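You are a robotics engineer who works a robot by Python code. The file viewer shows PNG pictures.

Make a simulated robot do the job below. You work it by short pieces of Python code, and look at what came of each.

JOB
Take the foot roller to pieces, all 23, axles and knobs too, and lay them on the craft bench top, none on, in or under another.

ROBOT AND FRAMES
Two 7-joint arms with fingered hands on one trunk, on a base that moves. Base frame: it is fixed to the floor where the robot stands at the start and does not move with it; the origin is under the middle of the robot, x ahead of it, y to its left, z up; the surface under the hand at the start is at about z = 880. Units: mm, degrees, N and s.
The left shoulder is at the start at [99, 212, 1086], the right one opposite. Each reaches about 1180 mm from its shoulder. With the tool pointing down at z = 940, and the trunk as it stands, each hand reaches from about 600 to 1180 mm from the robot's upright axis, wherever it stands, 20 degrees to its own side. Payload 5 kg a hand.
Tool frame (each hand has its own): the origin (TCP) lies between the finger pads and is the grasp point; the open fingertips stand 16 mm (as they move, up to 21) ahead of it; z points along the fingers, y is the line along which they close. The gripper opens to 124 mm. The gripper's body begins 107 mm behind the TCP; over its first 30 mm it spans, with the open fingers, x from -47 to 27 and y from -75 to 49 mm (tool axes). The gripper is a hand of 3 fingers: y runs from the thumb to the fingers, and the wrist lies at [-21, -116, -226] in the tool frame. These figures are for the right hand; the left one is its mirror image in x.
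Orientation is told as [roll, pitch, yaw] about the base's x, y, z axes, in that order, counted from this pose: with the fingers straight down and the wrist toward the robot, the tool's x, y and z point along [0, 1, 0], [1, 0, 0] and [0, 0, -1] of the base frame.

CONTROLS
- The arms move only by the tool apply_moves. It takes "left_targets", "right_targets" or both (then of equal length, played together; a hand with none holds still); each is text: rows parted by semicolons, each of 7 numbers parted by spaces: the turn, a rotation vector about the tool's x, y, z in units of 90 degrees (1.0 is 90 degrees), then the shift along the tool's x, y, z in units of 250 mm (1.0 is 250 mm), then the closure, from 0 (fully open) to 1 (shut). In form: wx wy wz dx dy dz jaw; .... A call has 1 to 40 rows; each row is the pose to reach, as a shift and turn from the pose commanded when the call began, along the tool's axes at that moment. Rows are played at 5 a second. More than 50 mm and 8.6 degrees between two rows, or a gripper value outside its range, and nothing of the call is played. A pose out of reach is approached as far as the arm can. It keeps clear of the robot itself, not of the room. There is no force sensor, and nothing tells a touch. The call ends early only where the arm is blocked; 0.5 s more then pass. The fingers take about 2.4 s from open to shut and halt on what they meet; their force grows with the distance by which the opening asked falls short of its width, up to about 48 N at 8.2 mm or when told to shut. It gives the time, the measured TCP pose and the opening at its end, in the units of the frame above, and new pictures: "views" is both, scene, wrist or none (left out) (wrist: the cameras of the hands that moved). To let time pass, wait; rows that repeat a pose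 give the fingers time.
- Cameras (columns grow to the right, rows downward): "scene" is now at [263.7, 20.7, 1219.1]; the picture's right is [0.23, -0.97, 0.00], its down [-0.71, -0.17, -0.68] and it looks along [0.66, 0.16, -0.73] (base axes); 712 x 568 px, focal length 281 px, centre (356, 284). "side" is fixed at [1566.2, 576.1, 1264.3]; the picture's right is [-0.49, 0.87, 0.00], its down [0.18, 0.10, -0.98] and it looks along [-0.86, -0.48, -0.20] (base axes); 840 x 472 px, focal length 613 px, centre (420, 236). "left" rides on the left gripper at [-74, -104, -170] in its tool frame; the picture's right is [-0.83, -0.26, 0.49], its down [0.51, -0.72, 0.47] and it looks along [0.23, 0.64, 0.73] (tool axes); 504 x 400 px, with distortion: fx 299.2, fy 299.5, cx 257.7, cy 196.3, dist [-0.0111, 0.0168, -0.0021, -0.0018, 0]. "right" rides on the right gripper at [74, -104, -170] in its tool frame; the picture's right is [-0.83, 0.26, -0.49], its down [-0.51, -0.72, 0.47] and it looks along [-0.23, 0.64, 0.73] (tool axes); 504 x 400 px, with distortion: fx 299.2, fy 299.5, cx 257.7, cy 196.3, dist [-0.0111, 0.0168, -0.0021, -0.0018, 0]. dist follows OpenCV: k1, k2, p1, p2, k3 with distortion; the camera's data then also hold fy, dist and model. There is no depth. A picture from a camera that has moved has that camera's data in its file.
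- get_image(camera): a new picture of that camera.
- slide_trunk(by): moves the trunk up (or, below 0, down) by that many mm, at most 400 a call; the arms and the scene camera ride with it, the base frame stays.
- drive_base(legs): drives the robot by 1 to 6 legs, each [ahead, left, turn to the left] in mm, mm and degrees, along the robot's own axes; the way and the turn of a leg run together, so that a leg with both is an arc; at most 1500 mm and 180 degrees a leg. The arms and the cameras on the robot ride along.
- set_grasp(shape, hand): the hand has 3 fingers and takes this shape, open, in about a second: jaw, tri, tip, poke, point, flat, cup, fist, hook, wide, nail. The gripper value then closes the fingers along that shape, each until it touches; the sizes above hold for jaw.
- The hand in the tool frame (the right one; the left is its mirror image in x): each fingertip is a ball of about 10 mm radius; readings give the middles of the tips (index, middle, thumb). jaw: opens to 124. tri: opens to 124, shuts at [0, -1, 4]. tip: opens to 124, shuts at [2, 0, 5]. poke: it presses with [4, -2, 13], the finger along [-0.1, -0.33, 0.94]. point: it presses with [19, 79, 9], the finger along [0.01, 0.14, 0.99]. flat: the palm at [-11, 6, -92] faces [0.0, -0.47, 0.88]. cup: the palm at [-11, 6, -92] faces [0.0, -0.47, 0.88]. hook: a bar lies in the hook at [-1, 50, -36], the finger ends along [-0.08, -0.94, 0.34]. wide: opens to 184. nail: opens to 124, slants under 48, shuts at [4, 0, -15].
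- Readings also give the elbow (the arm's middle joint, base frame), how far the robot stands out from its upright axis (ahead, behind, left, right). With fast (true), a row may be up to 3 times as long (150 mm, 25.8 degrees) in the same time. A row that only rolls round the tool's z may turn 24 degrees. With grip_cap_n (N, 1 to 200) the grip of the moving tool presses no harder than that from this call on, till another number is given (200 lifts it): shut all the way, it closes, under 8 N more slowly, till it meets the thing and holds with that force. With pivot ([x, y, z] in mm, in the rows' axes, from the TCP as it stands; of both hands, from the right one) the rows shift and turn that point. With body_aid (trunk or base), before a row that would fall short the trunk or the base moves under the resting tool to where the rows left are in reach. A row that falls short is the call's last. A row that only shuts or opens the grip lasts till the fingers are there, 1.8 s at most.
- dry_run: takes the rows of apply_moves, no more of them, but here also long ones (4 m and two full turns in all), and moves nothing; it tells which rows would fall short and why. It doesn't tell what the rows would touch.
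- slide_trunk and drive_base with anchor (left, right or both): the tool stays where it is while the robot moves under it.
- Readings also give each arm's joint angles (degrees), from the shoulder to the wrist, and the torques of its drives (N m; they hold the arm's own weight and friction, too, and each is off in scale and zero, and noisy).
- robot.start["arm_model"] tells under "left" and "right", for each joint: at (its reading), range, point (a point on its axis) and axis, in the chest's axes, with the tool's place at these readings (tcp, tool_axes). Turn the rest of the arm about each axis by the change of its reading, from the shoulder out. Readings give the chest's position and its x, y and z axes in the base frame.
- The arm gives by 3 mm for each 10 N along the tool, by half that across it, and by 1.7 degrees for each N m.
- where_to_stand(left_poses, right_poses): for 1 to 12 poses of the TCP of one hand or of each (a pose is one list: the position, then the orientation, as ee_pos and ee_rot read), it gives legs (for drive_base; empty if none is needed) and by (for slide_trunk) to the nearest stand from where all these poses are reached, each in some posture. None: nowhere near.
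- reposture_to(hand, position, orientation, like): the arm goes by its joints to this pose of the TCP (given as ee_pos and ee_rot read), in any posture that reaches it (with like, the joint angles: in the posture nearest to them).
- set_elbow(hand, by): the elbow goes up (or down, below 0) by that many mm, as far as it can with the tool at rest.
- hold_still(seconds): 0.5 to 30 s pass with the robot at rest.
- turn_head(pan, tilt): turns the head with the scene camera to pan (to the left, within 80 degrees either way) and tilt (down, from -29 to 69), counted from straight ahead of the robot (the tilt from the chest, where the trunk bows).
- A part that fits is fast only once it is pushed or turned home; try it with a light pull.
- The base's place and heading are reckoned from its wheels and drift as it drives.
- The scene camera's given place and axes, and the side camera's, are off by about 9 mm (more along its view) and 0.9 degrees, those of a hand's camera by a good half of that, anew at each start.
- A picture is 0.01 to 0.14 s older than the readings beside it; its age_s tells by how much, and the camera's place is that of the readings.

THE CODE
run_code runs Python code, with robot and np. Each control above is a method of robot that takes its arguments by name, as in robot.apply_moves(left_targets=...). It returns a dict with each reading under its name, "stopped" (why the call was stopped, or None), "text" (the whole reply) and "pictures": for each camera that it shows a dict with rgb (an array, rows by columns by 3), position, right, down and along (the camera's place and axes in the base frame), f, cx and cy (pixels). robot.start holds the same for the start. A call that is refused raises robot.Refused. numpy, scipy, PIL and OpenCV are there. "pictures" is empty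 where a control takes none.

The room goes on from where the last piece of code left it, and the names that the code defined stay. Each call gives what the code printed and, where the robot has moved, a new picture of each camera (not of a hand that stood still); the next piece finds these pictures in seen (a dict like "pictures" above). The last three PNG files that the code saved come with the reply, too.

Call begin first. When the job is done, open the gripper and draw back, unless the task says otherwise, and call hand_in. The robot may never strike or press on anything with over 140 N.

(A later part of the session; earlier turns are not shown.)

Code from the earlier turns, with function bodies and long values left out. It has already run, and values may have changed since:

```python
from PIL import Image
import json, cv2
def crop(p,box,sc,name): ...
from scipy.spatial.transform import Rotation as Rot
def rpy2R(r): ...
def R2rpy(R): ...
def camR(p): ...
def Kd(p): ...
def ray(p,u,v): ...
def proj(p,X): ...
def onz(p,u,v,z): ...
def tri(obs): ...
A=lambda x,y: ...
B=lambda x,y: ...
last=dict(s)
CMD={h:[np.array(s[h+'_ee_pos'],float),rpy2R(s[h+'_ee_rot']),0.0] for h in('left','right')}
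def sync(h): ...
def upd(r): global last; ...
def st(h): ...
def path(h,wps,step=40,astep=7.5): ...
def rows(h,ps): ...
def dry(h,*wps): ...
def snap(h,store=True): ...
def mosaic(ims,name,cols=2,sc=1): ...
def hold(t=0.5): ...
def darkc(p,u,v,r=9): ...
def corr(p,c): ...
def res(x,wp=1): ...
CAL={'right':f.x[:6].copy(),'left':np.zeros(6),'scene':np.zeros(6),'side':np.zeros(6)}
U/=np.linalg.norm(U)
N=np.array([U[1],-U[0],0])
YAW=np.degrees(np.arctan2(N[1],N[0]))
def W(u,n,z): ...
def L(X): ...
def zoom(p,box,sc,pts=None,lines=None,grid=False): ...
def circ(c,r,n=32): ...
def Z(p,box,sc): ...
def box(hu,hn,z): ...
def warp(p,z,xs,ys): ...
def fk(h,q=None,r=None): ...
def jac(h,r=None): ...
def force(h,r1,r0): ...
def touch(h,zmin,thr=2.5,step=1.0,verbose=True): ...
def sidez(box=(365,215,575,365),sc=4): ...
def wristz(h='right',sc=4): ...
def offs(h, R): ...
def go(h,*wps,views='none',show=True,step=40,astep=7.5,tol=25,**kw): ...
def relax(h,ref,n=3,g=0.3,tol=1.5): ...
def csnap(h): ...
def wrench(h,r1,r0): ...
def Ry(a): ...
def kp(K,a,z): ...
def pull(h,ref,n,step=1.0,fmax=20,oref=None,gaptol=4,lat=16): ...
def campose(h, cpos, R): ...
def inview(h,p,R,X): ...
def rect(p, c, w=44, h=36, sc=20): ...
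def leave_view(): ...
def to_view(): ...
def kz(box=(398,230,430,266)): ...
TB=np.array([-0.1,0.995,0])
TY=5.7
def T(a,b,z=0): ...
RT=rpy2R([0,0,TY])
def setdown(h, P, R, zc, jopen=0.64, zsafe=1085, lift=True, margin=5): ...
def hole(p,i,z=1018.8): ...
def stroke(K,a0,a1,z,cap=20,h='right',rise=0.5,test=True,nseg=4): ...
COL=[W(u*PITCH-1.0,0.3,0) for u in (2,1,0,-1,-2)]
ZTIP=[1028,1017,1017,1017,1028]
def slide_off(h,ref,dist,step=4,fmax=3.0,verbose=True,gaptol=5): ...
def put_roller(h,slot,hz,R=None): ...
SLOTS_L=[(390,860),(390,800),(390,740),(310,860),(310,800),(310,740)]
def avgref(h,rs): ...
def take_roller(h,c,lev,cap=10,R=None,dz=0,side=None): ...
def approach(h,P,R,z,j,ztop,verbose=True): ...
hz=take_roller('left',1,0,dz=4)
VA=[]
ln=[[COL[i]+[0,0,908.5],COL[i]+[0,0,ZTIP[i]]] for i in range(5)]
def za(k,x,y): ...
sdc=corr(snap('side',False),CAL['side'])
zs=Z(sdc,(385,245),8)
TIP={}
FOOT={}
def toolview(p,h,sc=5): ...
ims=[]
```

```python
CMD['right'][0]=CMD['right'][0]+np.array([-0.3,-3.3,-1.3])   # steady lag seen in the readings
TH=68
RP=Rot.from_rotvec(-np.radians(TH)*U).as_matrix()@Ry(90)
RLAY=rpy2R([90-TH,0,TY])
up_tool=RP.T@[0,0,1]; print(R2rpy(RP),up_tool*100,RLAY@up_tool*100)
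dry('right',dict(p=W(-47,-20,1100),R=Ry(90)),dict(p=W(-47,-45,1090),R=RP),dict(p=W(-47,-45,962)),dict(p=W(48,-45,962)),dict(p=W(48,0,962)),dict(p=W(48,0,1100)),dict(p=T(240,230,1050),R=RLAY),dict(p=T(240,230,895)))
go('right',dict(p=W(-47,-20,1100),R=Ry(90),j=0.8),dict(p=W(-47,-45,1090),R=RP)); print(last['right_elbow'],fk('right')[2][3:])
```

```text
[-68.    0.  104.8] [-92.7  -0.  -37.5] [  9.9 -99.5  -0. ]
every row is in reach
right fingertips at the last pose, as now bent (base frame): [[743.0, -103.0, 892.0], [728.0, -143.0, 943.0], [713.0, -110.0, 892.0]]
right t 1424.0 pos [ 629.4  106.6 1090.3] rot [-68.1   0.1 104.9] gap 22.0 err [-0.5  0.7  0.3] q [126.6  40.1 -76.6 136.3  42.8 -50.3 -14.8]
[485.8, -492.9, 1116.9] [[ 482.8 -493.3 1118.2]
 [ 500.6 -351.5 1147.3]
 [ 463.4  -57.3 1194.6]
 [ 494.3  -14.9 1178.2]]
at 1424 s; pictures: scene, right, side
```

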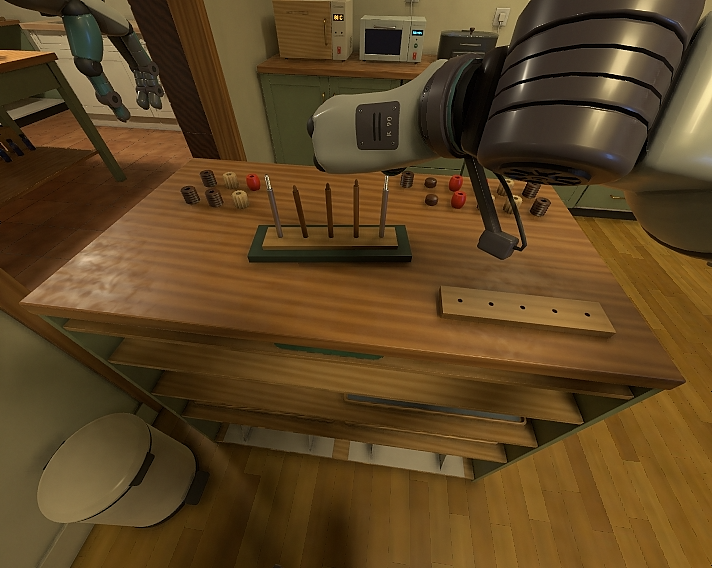

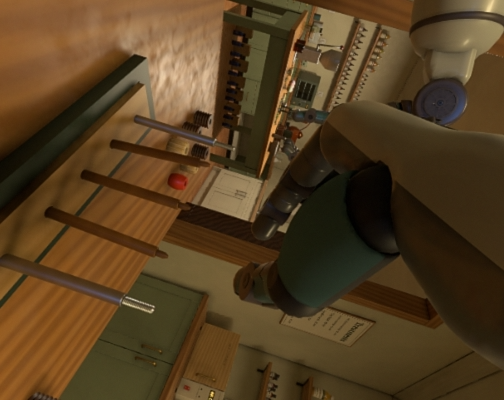

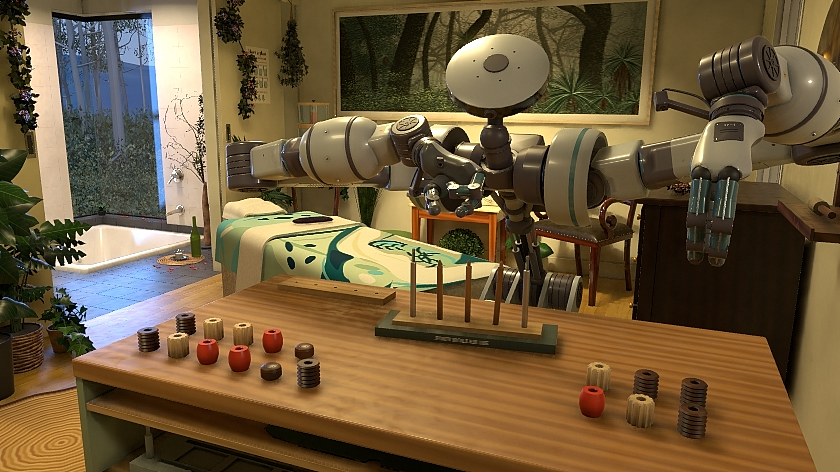

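```python
ZG=960.
def axle_pt(i,z): return FOOT[i]+(TIP[i]-FOOT[i])*(z-FOOT[i][2])/(TIP[i][2]-FOOT[i][2])
def axle_approach(i,zg=ZG,depth=6.0):
    h='right'; G=axle_pt(i,zg)-RP@[1.2,0,depth]
    p=CMD[h][0]
    go(h,dict(p=[*(G-40*N)[:2],max(p[2],1085)],R=RP,j=0.8),dict(p=G-40*N+[0,0,40]),show=False); print('forearm z',fk(h)[2][3:,2])
    assert fk(h)[2][4,2]>1040
    go(h,dict(p=G-40*N,step=10),show=False); e=[]
    for d in (32,26):
        r=go(h,dict(p=G-d*N,step=4),show=False); e.append(np.array(r[h+'_ee_pos'])-CMD[h][0])
    b=-np.mean(e,0); e=[]
    for d in (16,8,3):
        r=go(h,dict(p=G+b-d*N,step=4),show=False); e.append(np.array(r[h+'_ee_pos'])-(G-d*N))
    b-=np.mean(e,0)*0.7
    r=go(h,dict(p=G+b),show=False); print('off',L(r[h+'_ee_pos'])-L(G),'bias',b,'forearm z',fk(h)[2][3:,2])
axle_approach(3)
mosaic([wristz(),sidez((385,235,525,345),6)],'a.png')
```

```text
forearm z [1047.2 1066.3 1108.8 1092.4]
off [0.1 0.  1.5] bias [0.5 0.6 0.4] forearm z [1020.7 1032.9 1068.6 1052.1]
at 1431 s; pictures: scene, right, side, a.png
```

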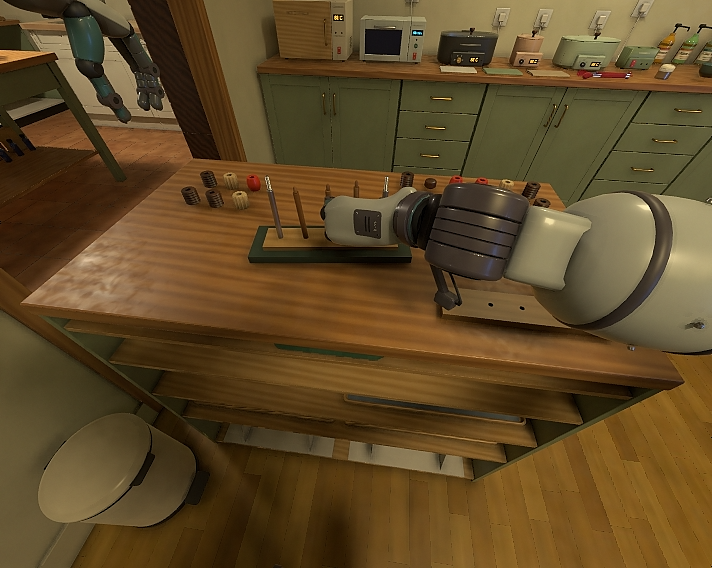

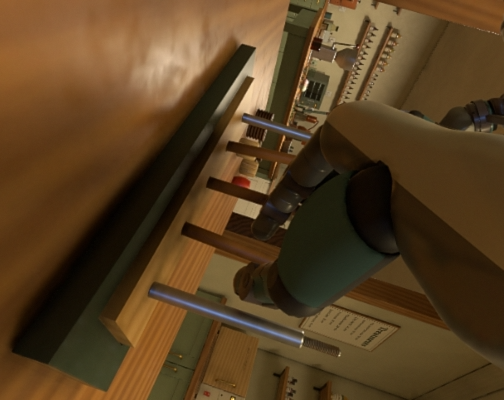

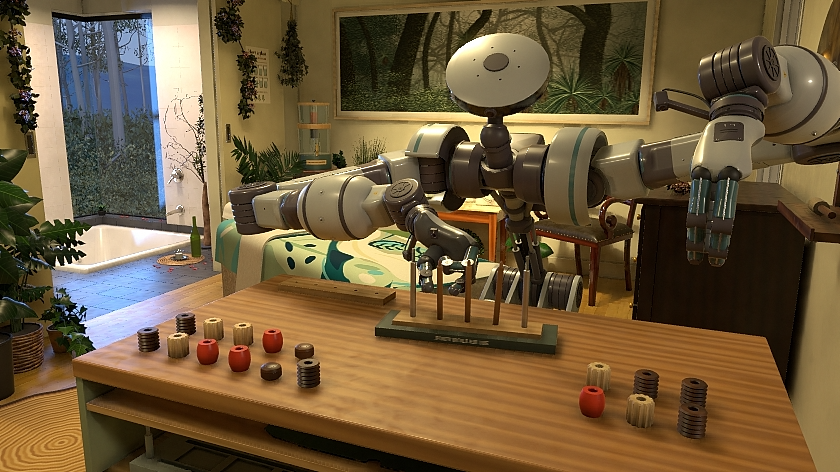

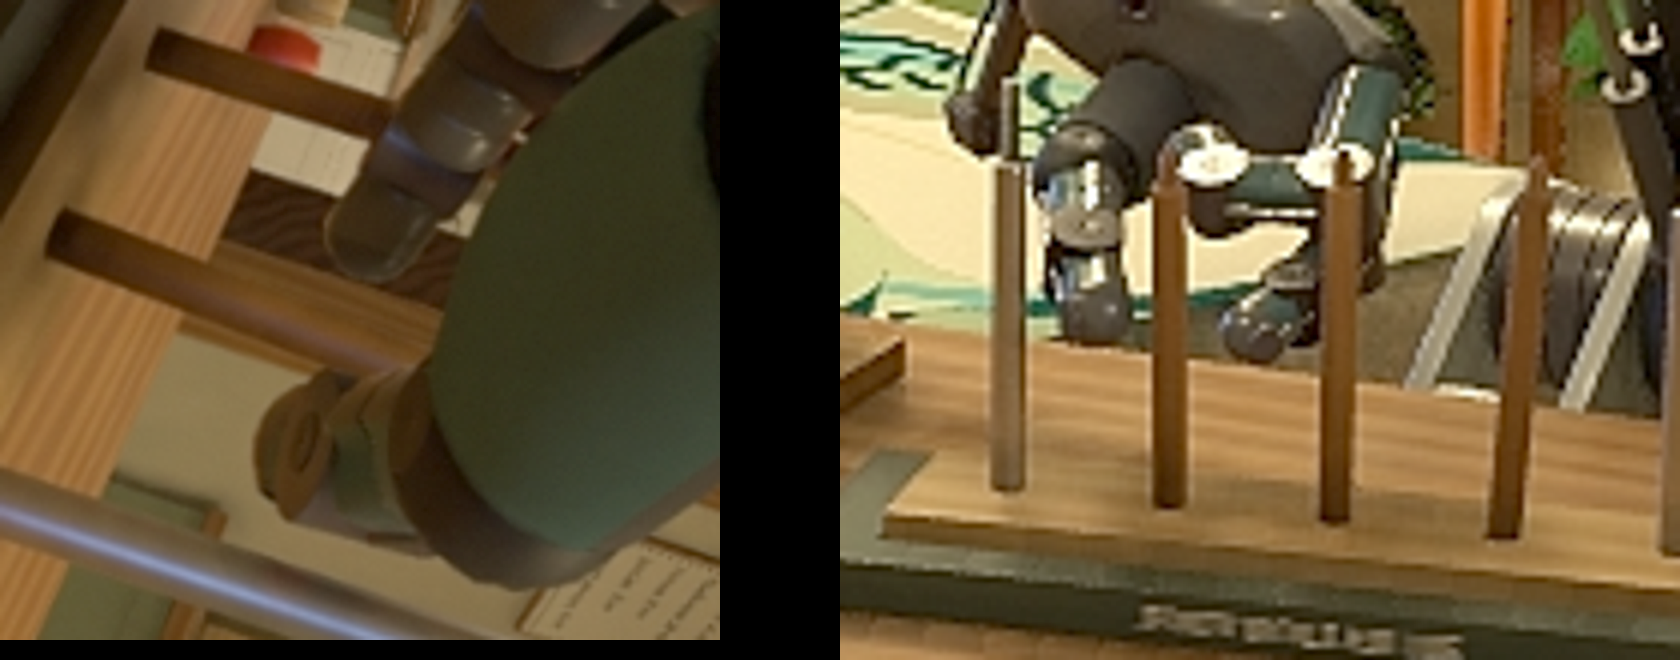

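```python
p=csnap('right'); w0=zoom(p,(170,190,320,320),5,lines=[[FOOT[3],TIP[3]]],pts=[last['right_ee_pos']+RP@[1.2,0,4.5]])
rs=[dict(last)]
go('right',dict(j=1.0),dict(n=6),grip_cap_n=8); print(last['right_fingertips'])
w1=zoom(csnap('right'),(170,190,320,320),5,lines=[[FOOT[3],TIP[3]]])
ref=avgref('right',rs+[dict(last)])
assert 4<last['right_finger_gap']<13
slide_off('right',ref,24,step=2,fmax=2.5,gaptol=3.5)
mosaic([w0,w1,zoom(csnap('right'),(170,190,320,320),5),sidez((385,235,525,345),6)],'a.png')
```

```text
right t 1433.7 pos [673.5 117.7 965.1] rot [-68.    0.2 104.8] gap 4.1 err [-0.7 -0.6  1.3] q [112.4  38.9 -81.5 131.2  26.6 -44.  -16.7]
[[2.9, 11.7, 4.9], [-13.3, -2.6, -70.3], [-0.2, -11.8, 3.6]]
slid off; max side 2.1, max pull 0.8, gap 4.7
at 1440 s; pictures: scene, right, side, a.png
```

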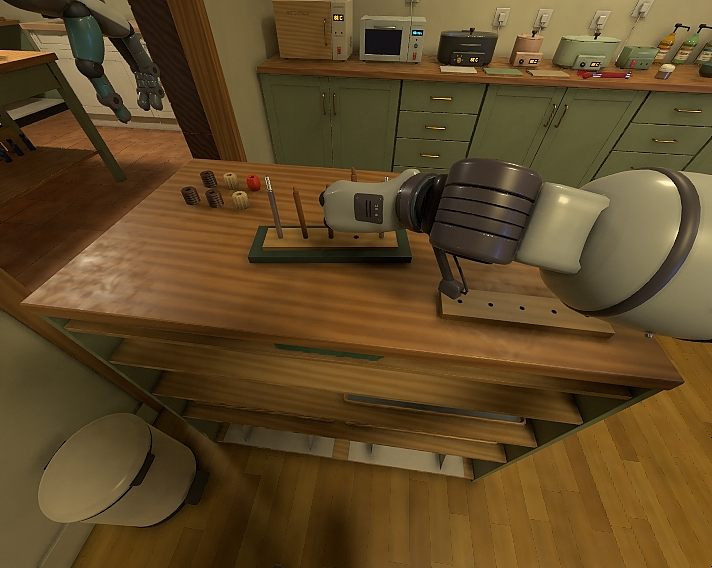

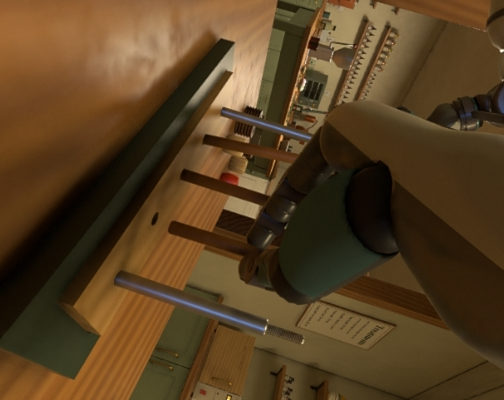

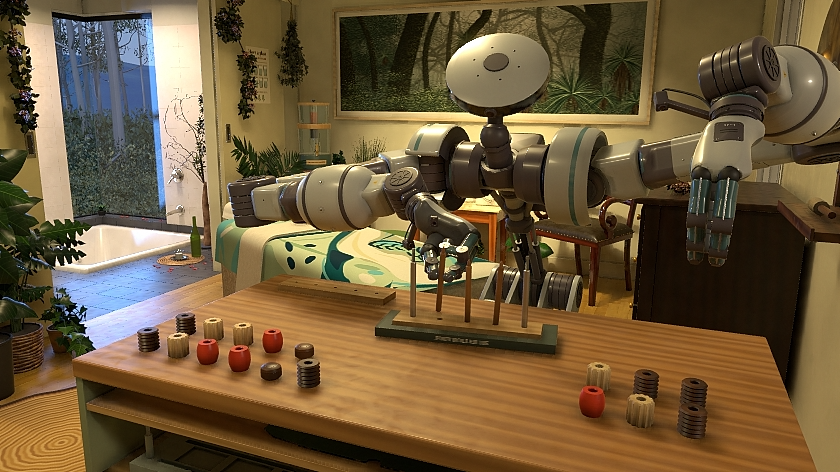

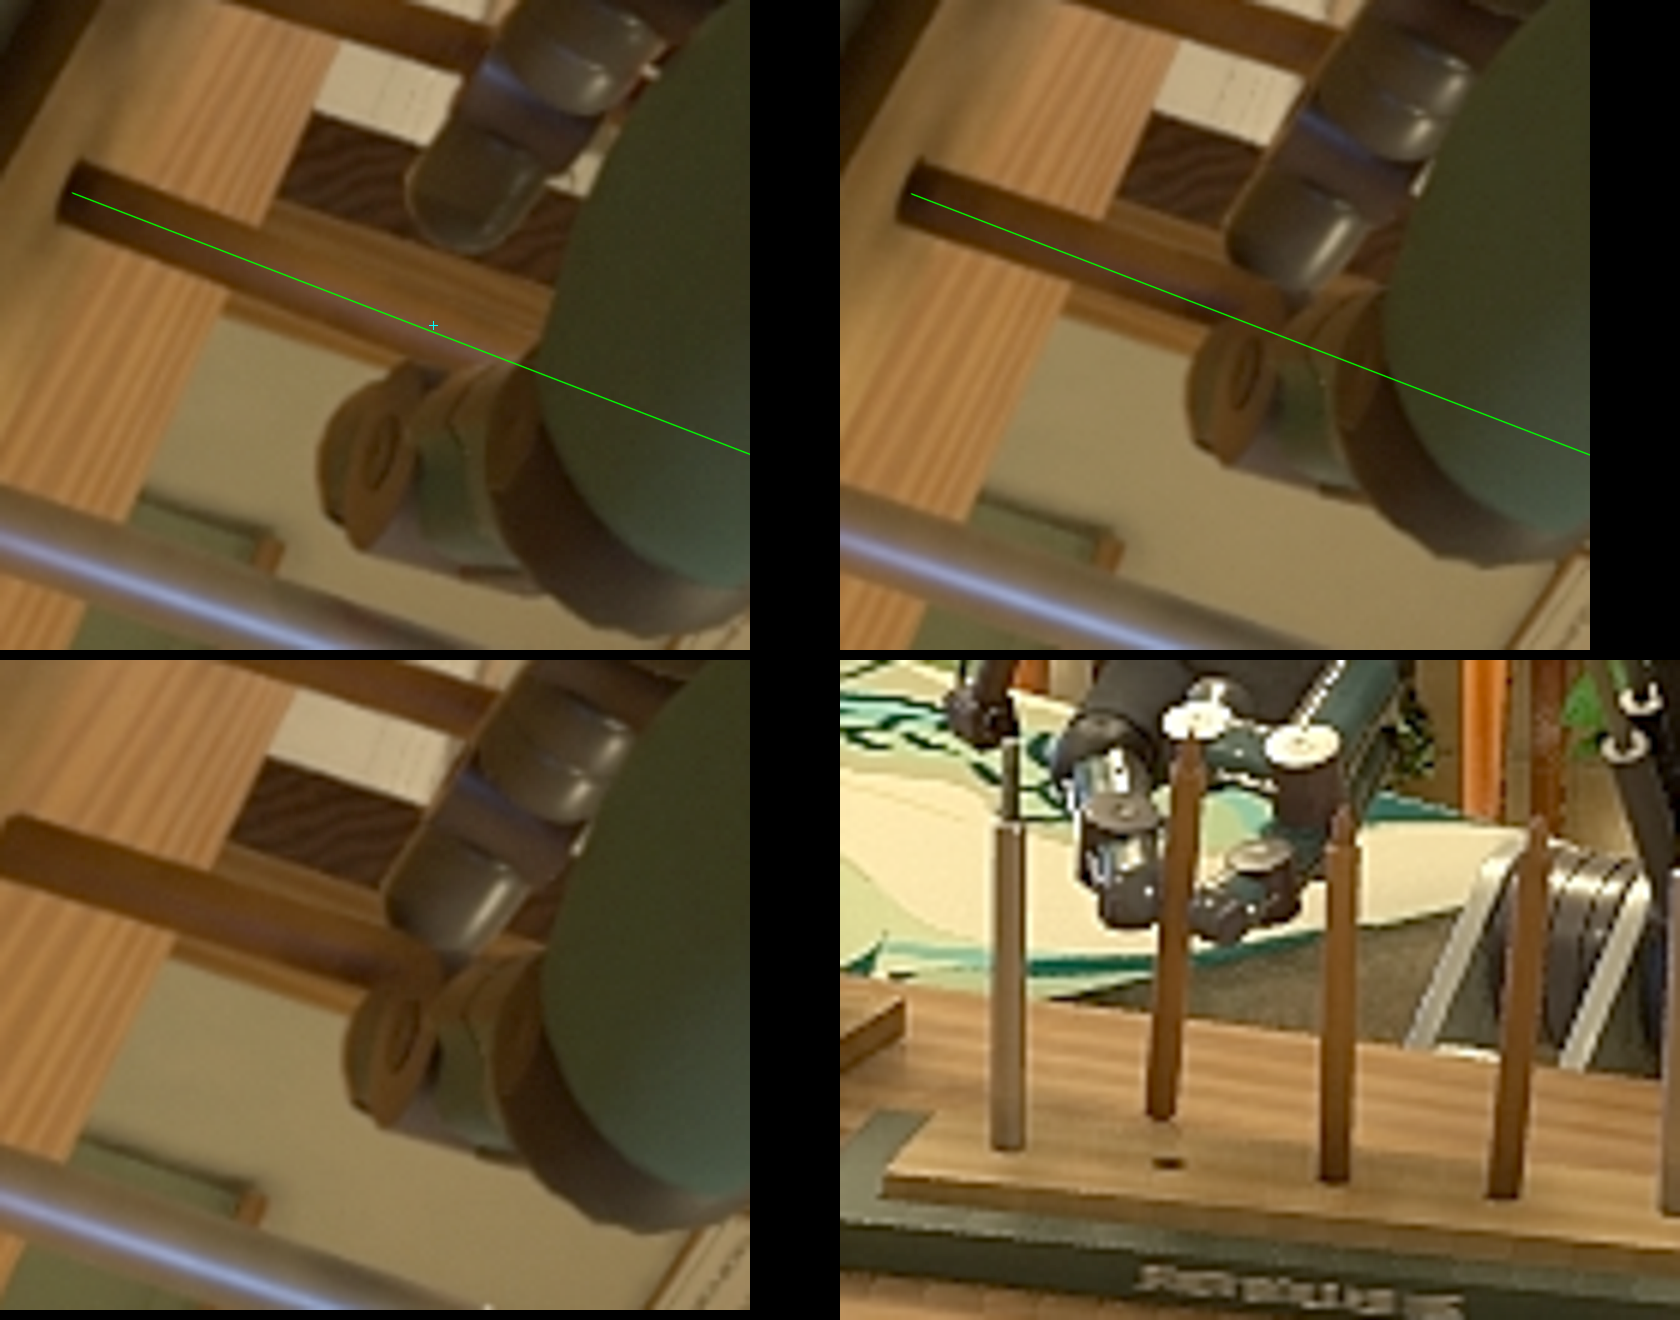

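```python
def lay_R(d_tool):
    # hand attitude that holds the axle level, along the bench's long side
    ang=np.degrees(np.arctan2(-d_tool[2],-d_tool[0])); return rpy2R([ang,0,TY]),ang
def carry(i,slot,zh=945):
    d=RP.T@(TIP[i]-FOOT[i]); R,ang=lay_R(d); print('lean',ang)
    go('right',dict(d=-35*N+[0,0,10],step=10),dict(d=[0,0,110],step=25),dict(p=T(*slot,1100),R=R,astep=5,step=30),dict(p=T(*slot,zh),step=25))
    print('gap',last['right_finger_gap'],'forearm z',fk('right')[2][3:,2]); return R
Rl=carry(3,(305,220))
def axview():
    tp=np.array(last['right_ee_pos']); c=tp+rpy2R(last['right_ee_rot'])@[1.2,0,6]; ln=[[c-62*TB,c+62*TB]]
    p=corr(snap('side',False),CAL['side']); u,v=proj(p,c)[0].astype(int)
    return [zoom(p,(u-60,v-50,u+60,v+50),6,lines=ln),zoom(csnap('right'),(130,170,370,370),3,lines=ln)]
mosaic(axview(),'a.png')
```

```text
lean 14.68525423968275
right t 1448.8 pos [ 793.7 -110.7  944.8] rot [14.5  0.2  5.6] gap 4.2 err [-1.8  1.9 -0.2] q [110.5  47.1 -63.7 108.8  63.2 -74.9  57.4]
gap 4.2 forearm z [1028.4 1068.2 1159.2 1116.5]
at 1449 s; pictures: scene, right, side, a.png
```

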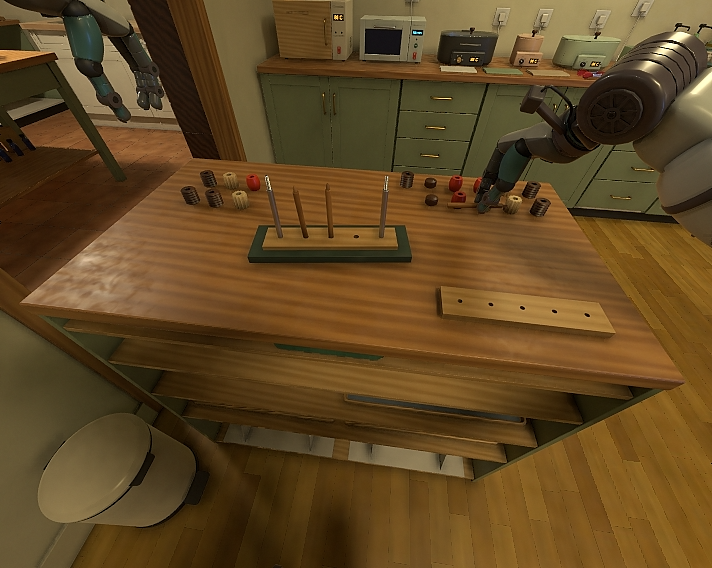

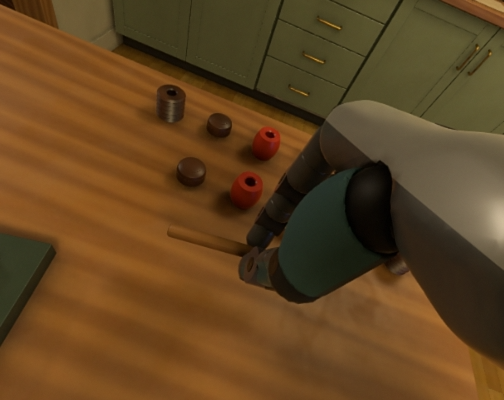

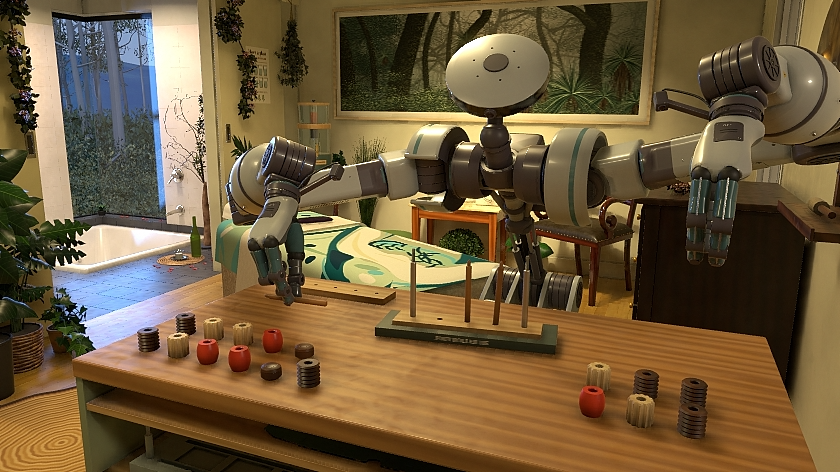

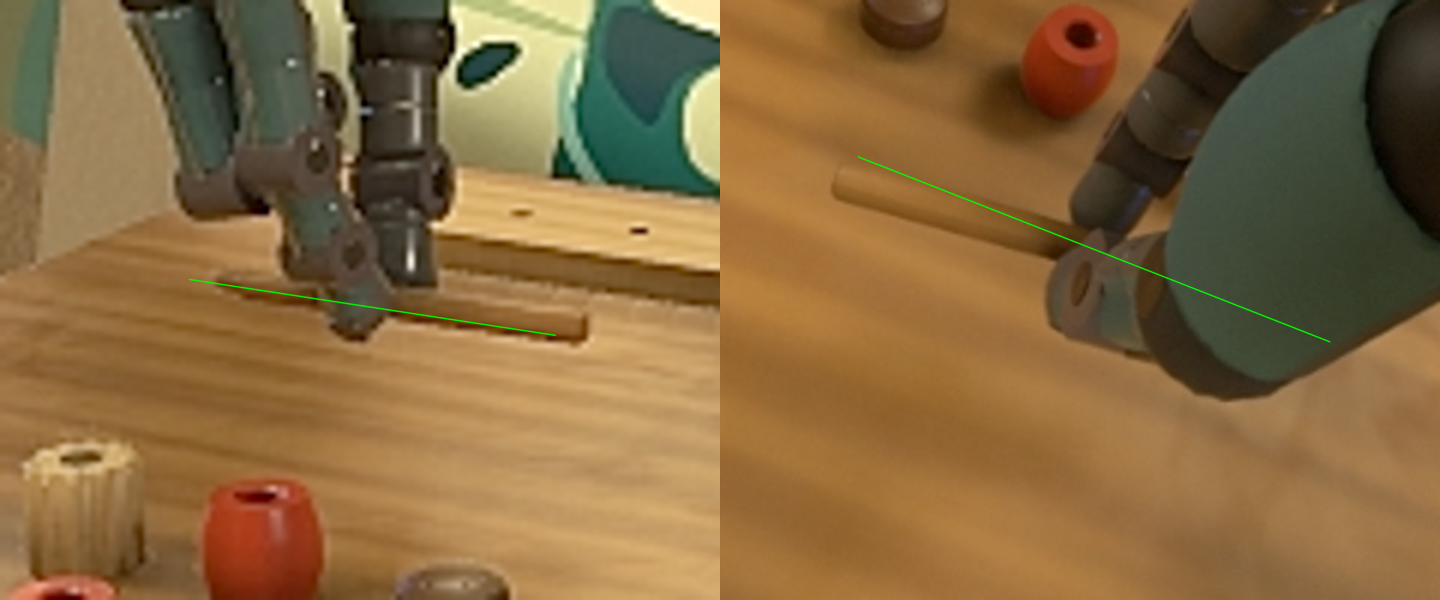

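```python
def lay(h='right',zc=896.5):
    p=CMD[h][0]
    go(h,dict(p=[p[0],p[1],zc+9],step=10),dict(d=[0,0,-4],step=2),show=False)
    ok=touch(h,zc-5,thr=1.6,verbose=False); print('touch',ok,last[h+'_ee_pos'],last[h+'_finger_gap'],'forearm z',fk(h)[2][3:,2])
    assert ok
    go(h,dict(d=[0,0,1.0]),show=False)
    go(h,dict(j=0.955),dict(j=0.89,n=8,jramp=True),dict(n=5),show=False); a=wristz(h,3); print(last[h+'_finger_gap'])
    go(h,dict(j=0.84,n=5,jramp=True),dict(n=4),show=False)
    go(h,dict(d=[0,0,16],step=2),dict(d=[0,0,30],step=10),show=False)
    b=zoom(snap(h,False),(130,170,370,400),3); hold(3); c=zoom(snap(h,False),(130,170,370,400),3)
    return [a,b,c]
mosaic(lay(),'a.png',2)
```

```text
touch True [794.2, -113.8, 896.5] 2.6 forearm z [1008.9 1038.3 1111.6 1069.1]
10.0
at 1466 s; pictures: scene, right, side, a.png
```

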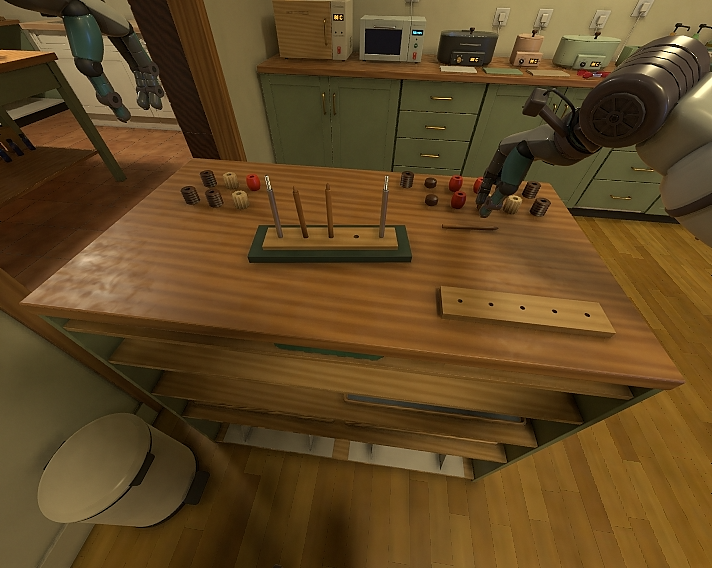

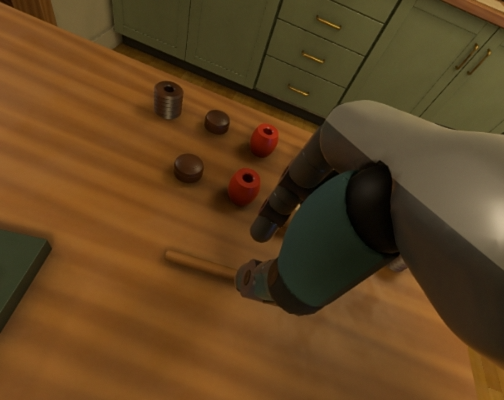

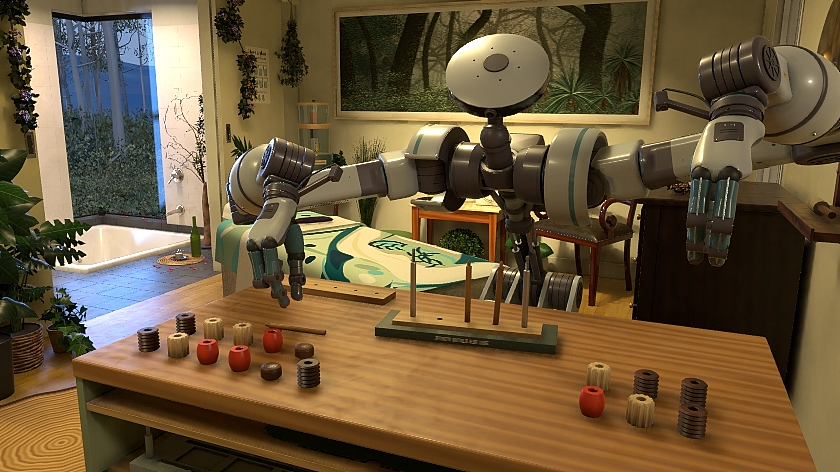

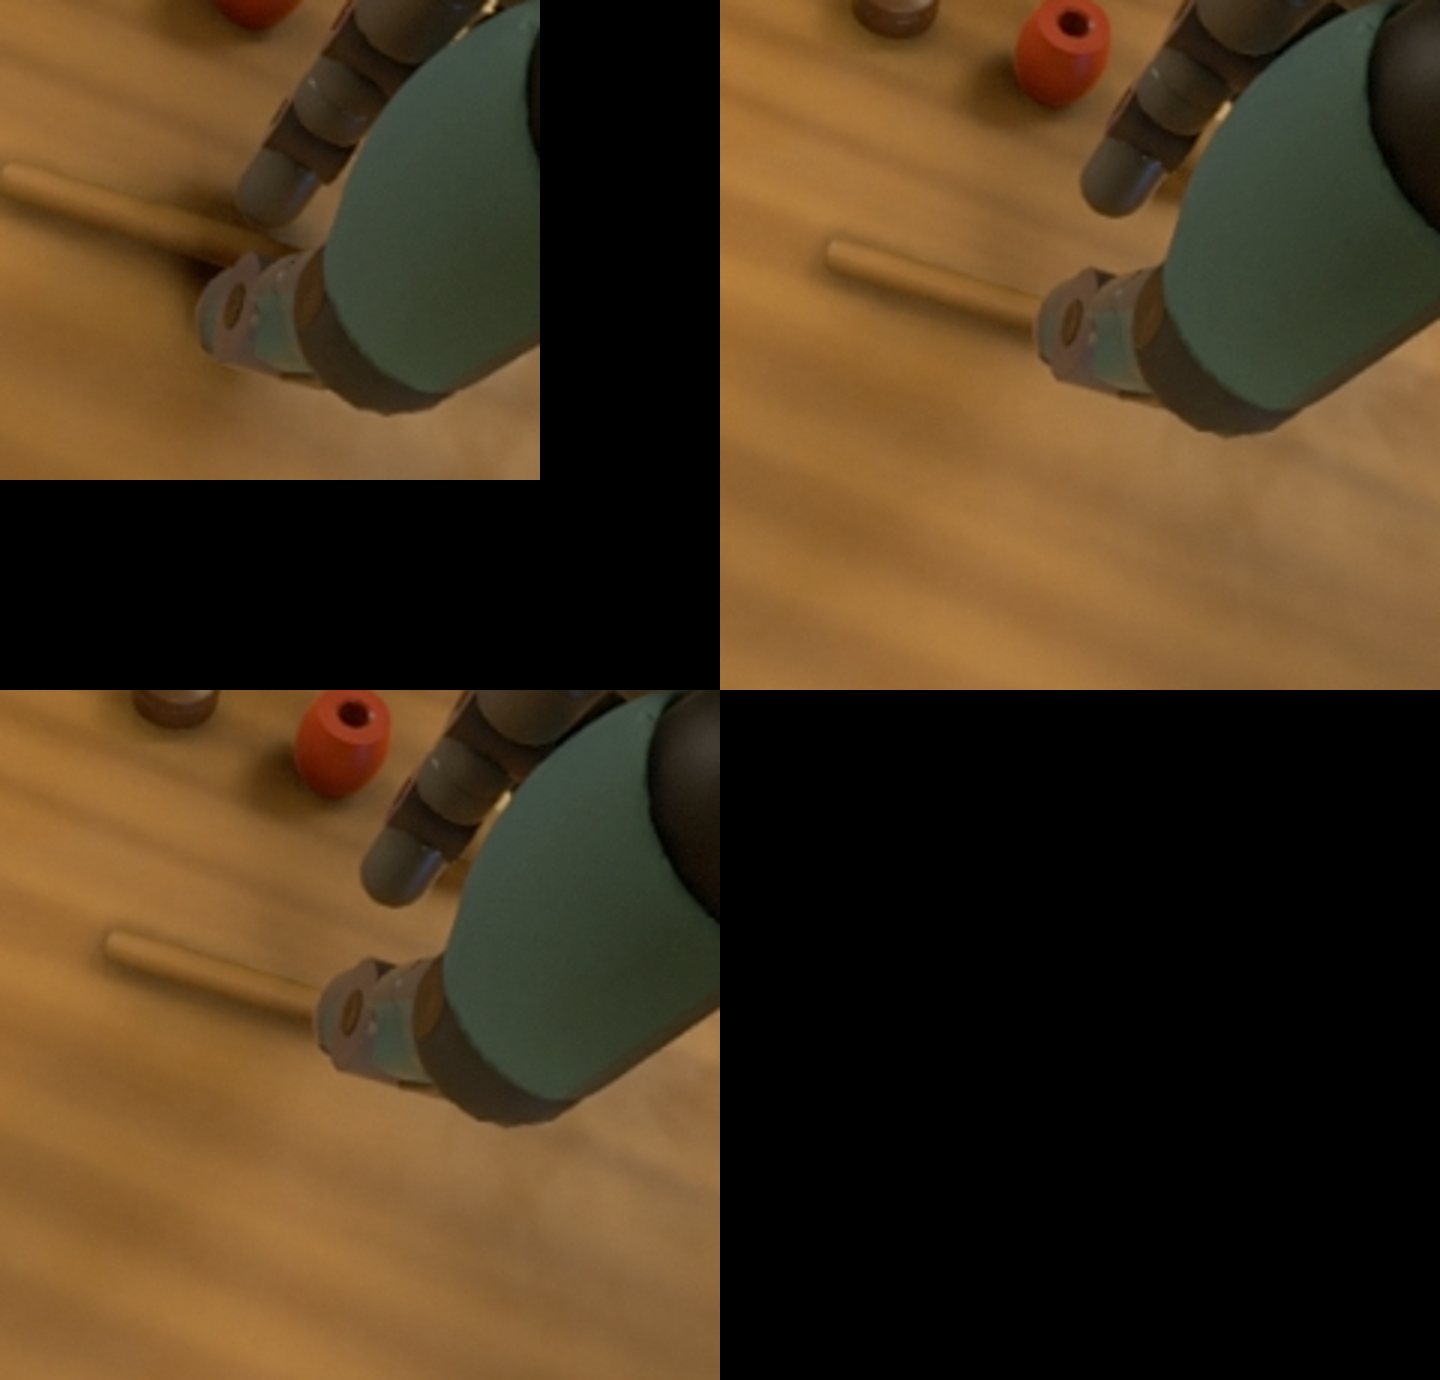

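```python
go('right',dict(d=[0,0,150]))
print(last['right_elbow'])
if last['right_elbow'][2]<1170: upd(robot.set_elbow(hand='right',by=1190-last['right_elbow'][2]))
st('right'); print(last['right_elbow'])
def take_axle(i):
    axle_approach(i)
    p=csnap('right'); w0=zoom(p,(170,190,320,320),5,lines=[[FOOT[i],TIP[i]]],pts=[last['right_ee_pos']+RP@[1.2,0,4.5]])
    rs=[dict(last)]
    go('right',dict(j=1.0),dict(n=6),grip_cap_n=8,show=False); print(last['right_finger_gap'],last['right_fingertips'])
    ref=avgref('right',rs+[dict(last)])
    assert 2.5<last['right_finger_gap']<13
    slide_off('right',ref,24,step=2,fmax=2.5,gaptol=3.5)
    return [w0,sidez((405,235,545,345),6)]
mosaic(take_axle(2),'a.png')
```

```text
right t 1467.1 pos [ 793.8 -113.9 1091.8] rot [14.6  0.1  5.6] gap 19.7 err [-1.7 -1.3  0.3] q [122.   44.3 -59.9 103.8  72.6 -84.4  54.8]
[459.6, -522.9, 1095.5]
right t 1468.6 pos [ 793.9 -114.4 1091.3] rot [14.7  0.1  5.6] gap 19.7 err [-1.6 -1.8 -0.2] q [140.   48.4 -84.7 103.8  81.9 -70.3  58.1]
[428.0, -546.0, 1194.1]
forearm z [1169.6 1150.7 1106.8 1090.1]
off [ 1.6  0.1 -0.7] bias [ 1.3  0.8 -1. ] forearm z [1139.5 1115.8 1067.7 1051. ]
5.1 [[3.6, 9.9, 4.5], [-12.8, -3.0, -70.9], [-0.4, -14.7, 2.8]]
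slid off; max side 3.6, max pull 2.4, gap 5.2
at 1490 s; pictures: scene, right, side, a.png
```

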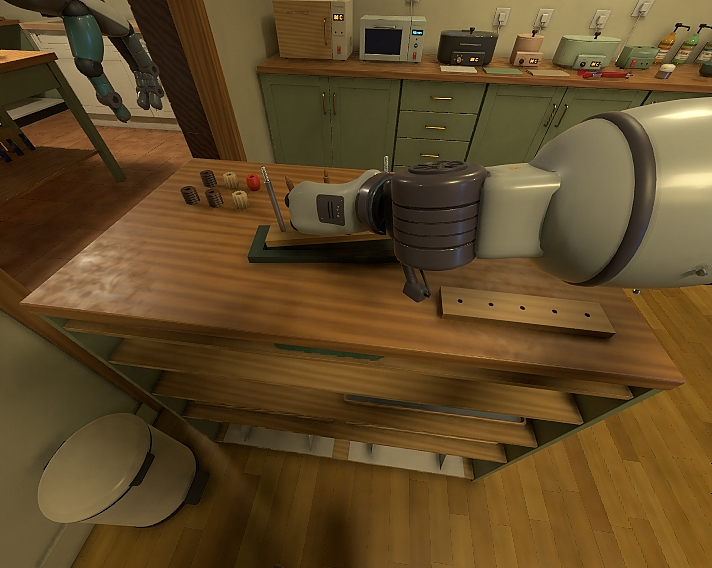

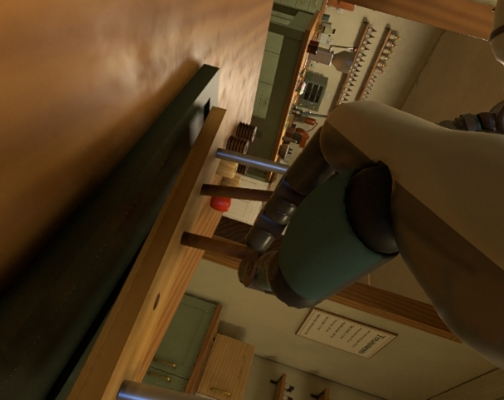

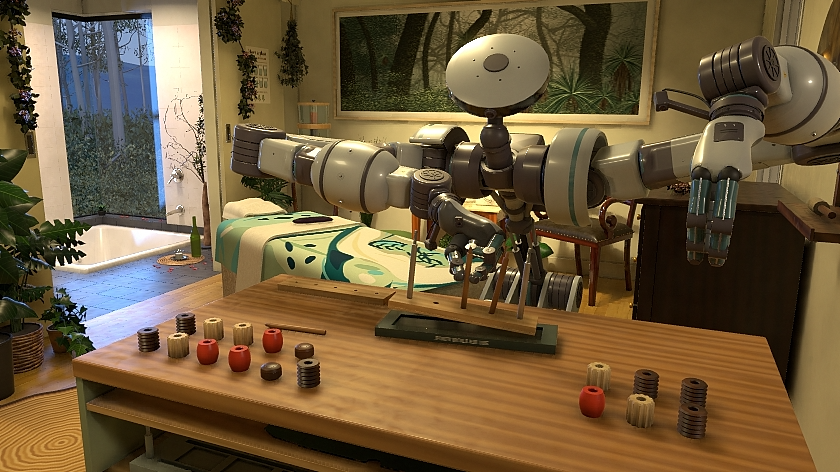

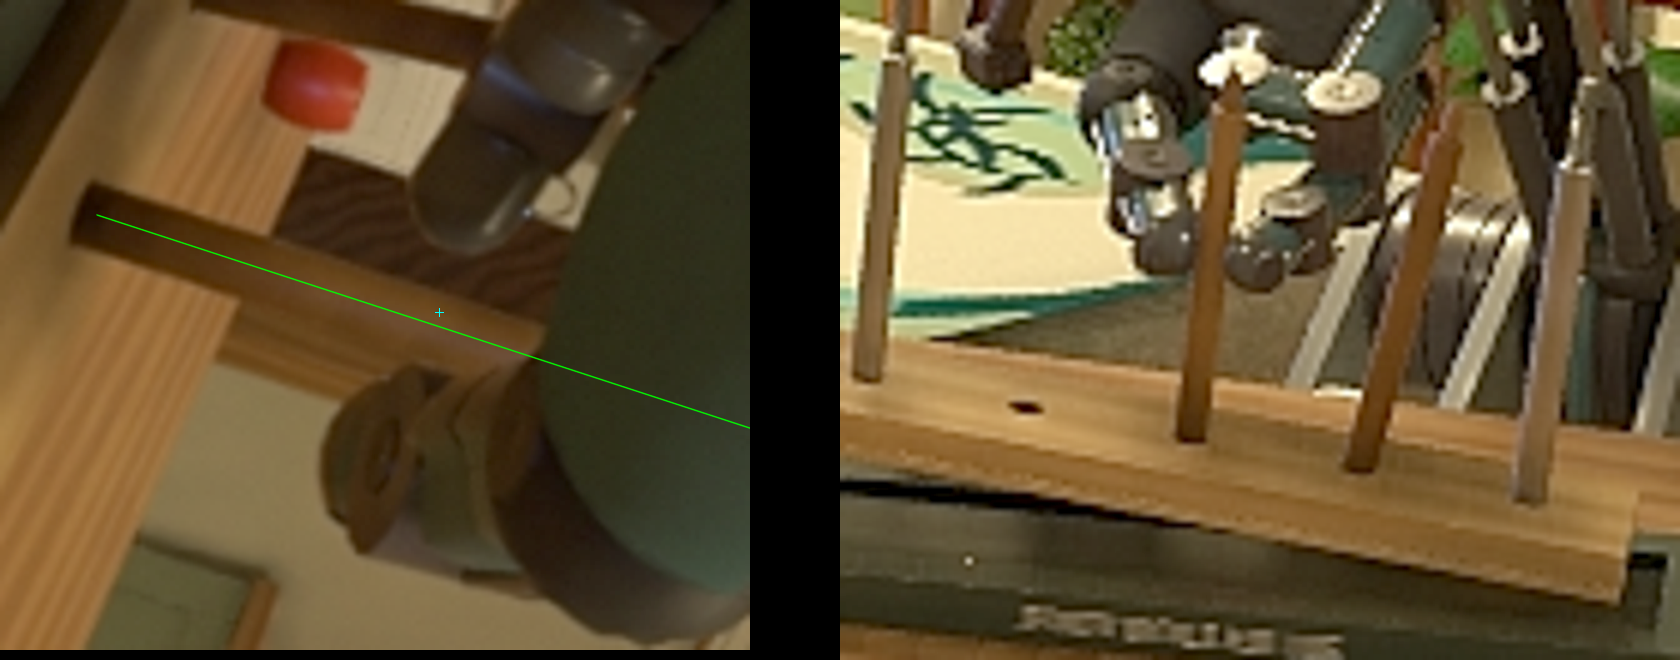

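```python
sp=corr(snap('side',False),CAL['side']); wp=csnap('right')
ln=[box(124,28,900)]
Image.fromarray(zoom(sp,(365,230,575,365),8,lines=ln)).save('a.png')
Image.fromarray(zoom(wp,(0,40,330,400),4,lines=ln)).save('b.png')
print(L(CMD['right'][0]),L(last['right_ee_pos']))
```

```text
[ -1.   -6.3 986.4] [ -0.9  -7.3 987.8]
at 1490 s; pictures: a.png, b.png
```

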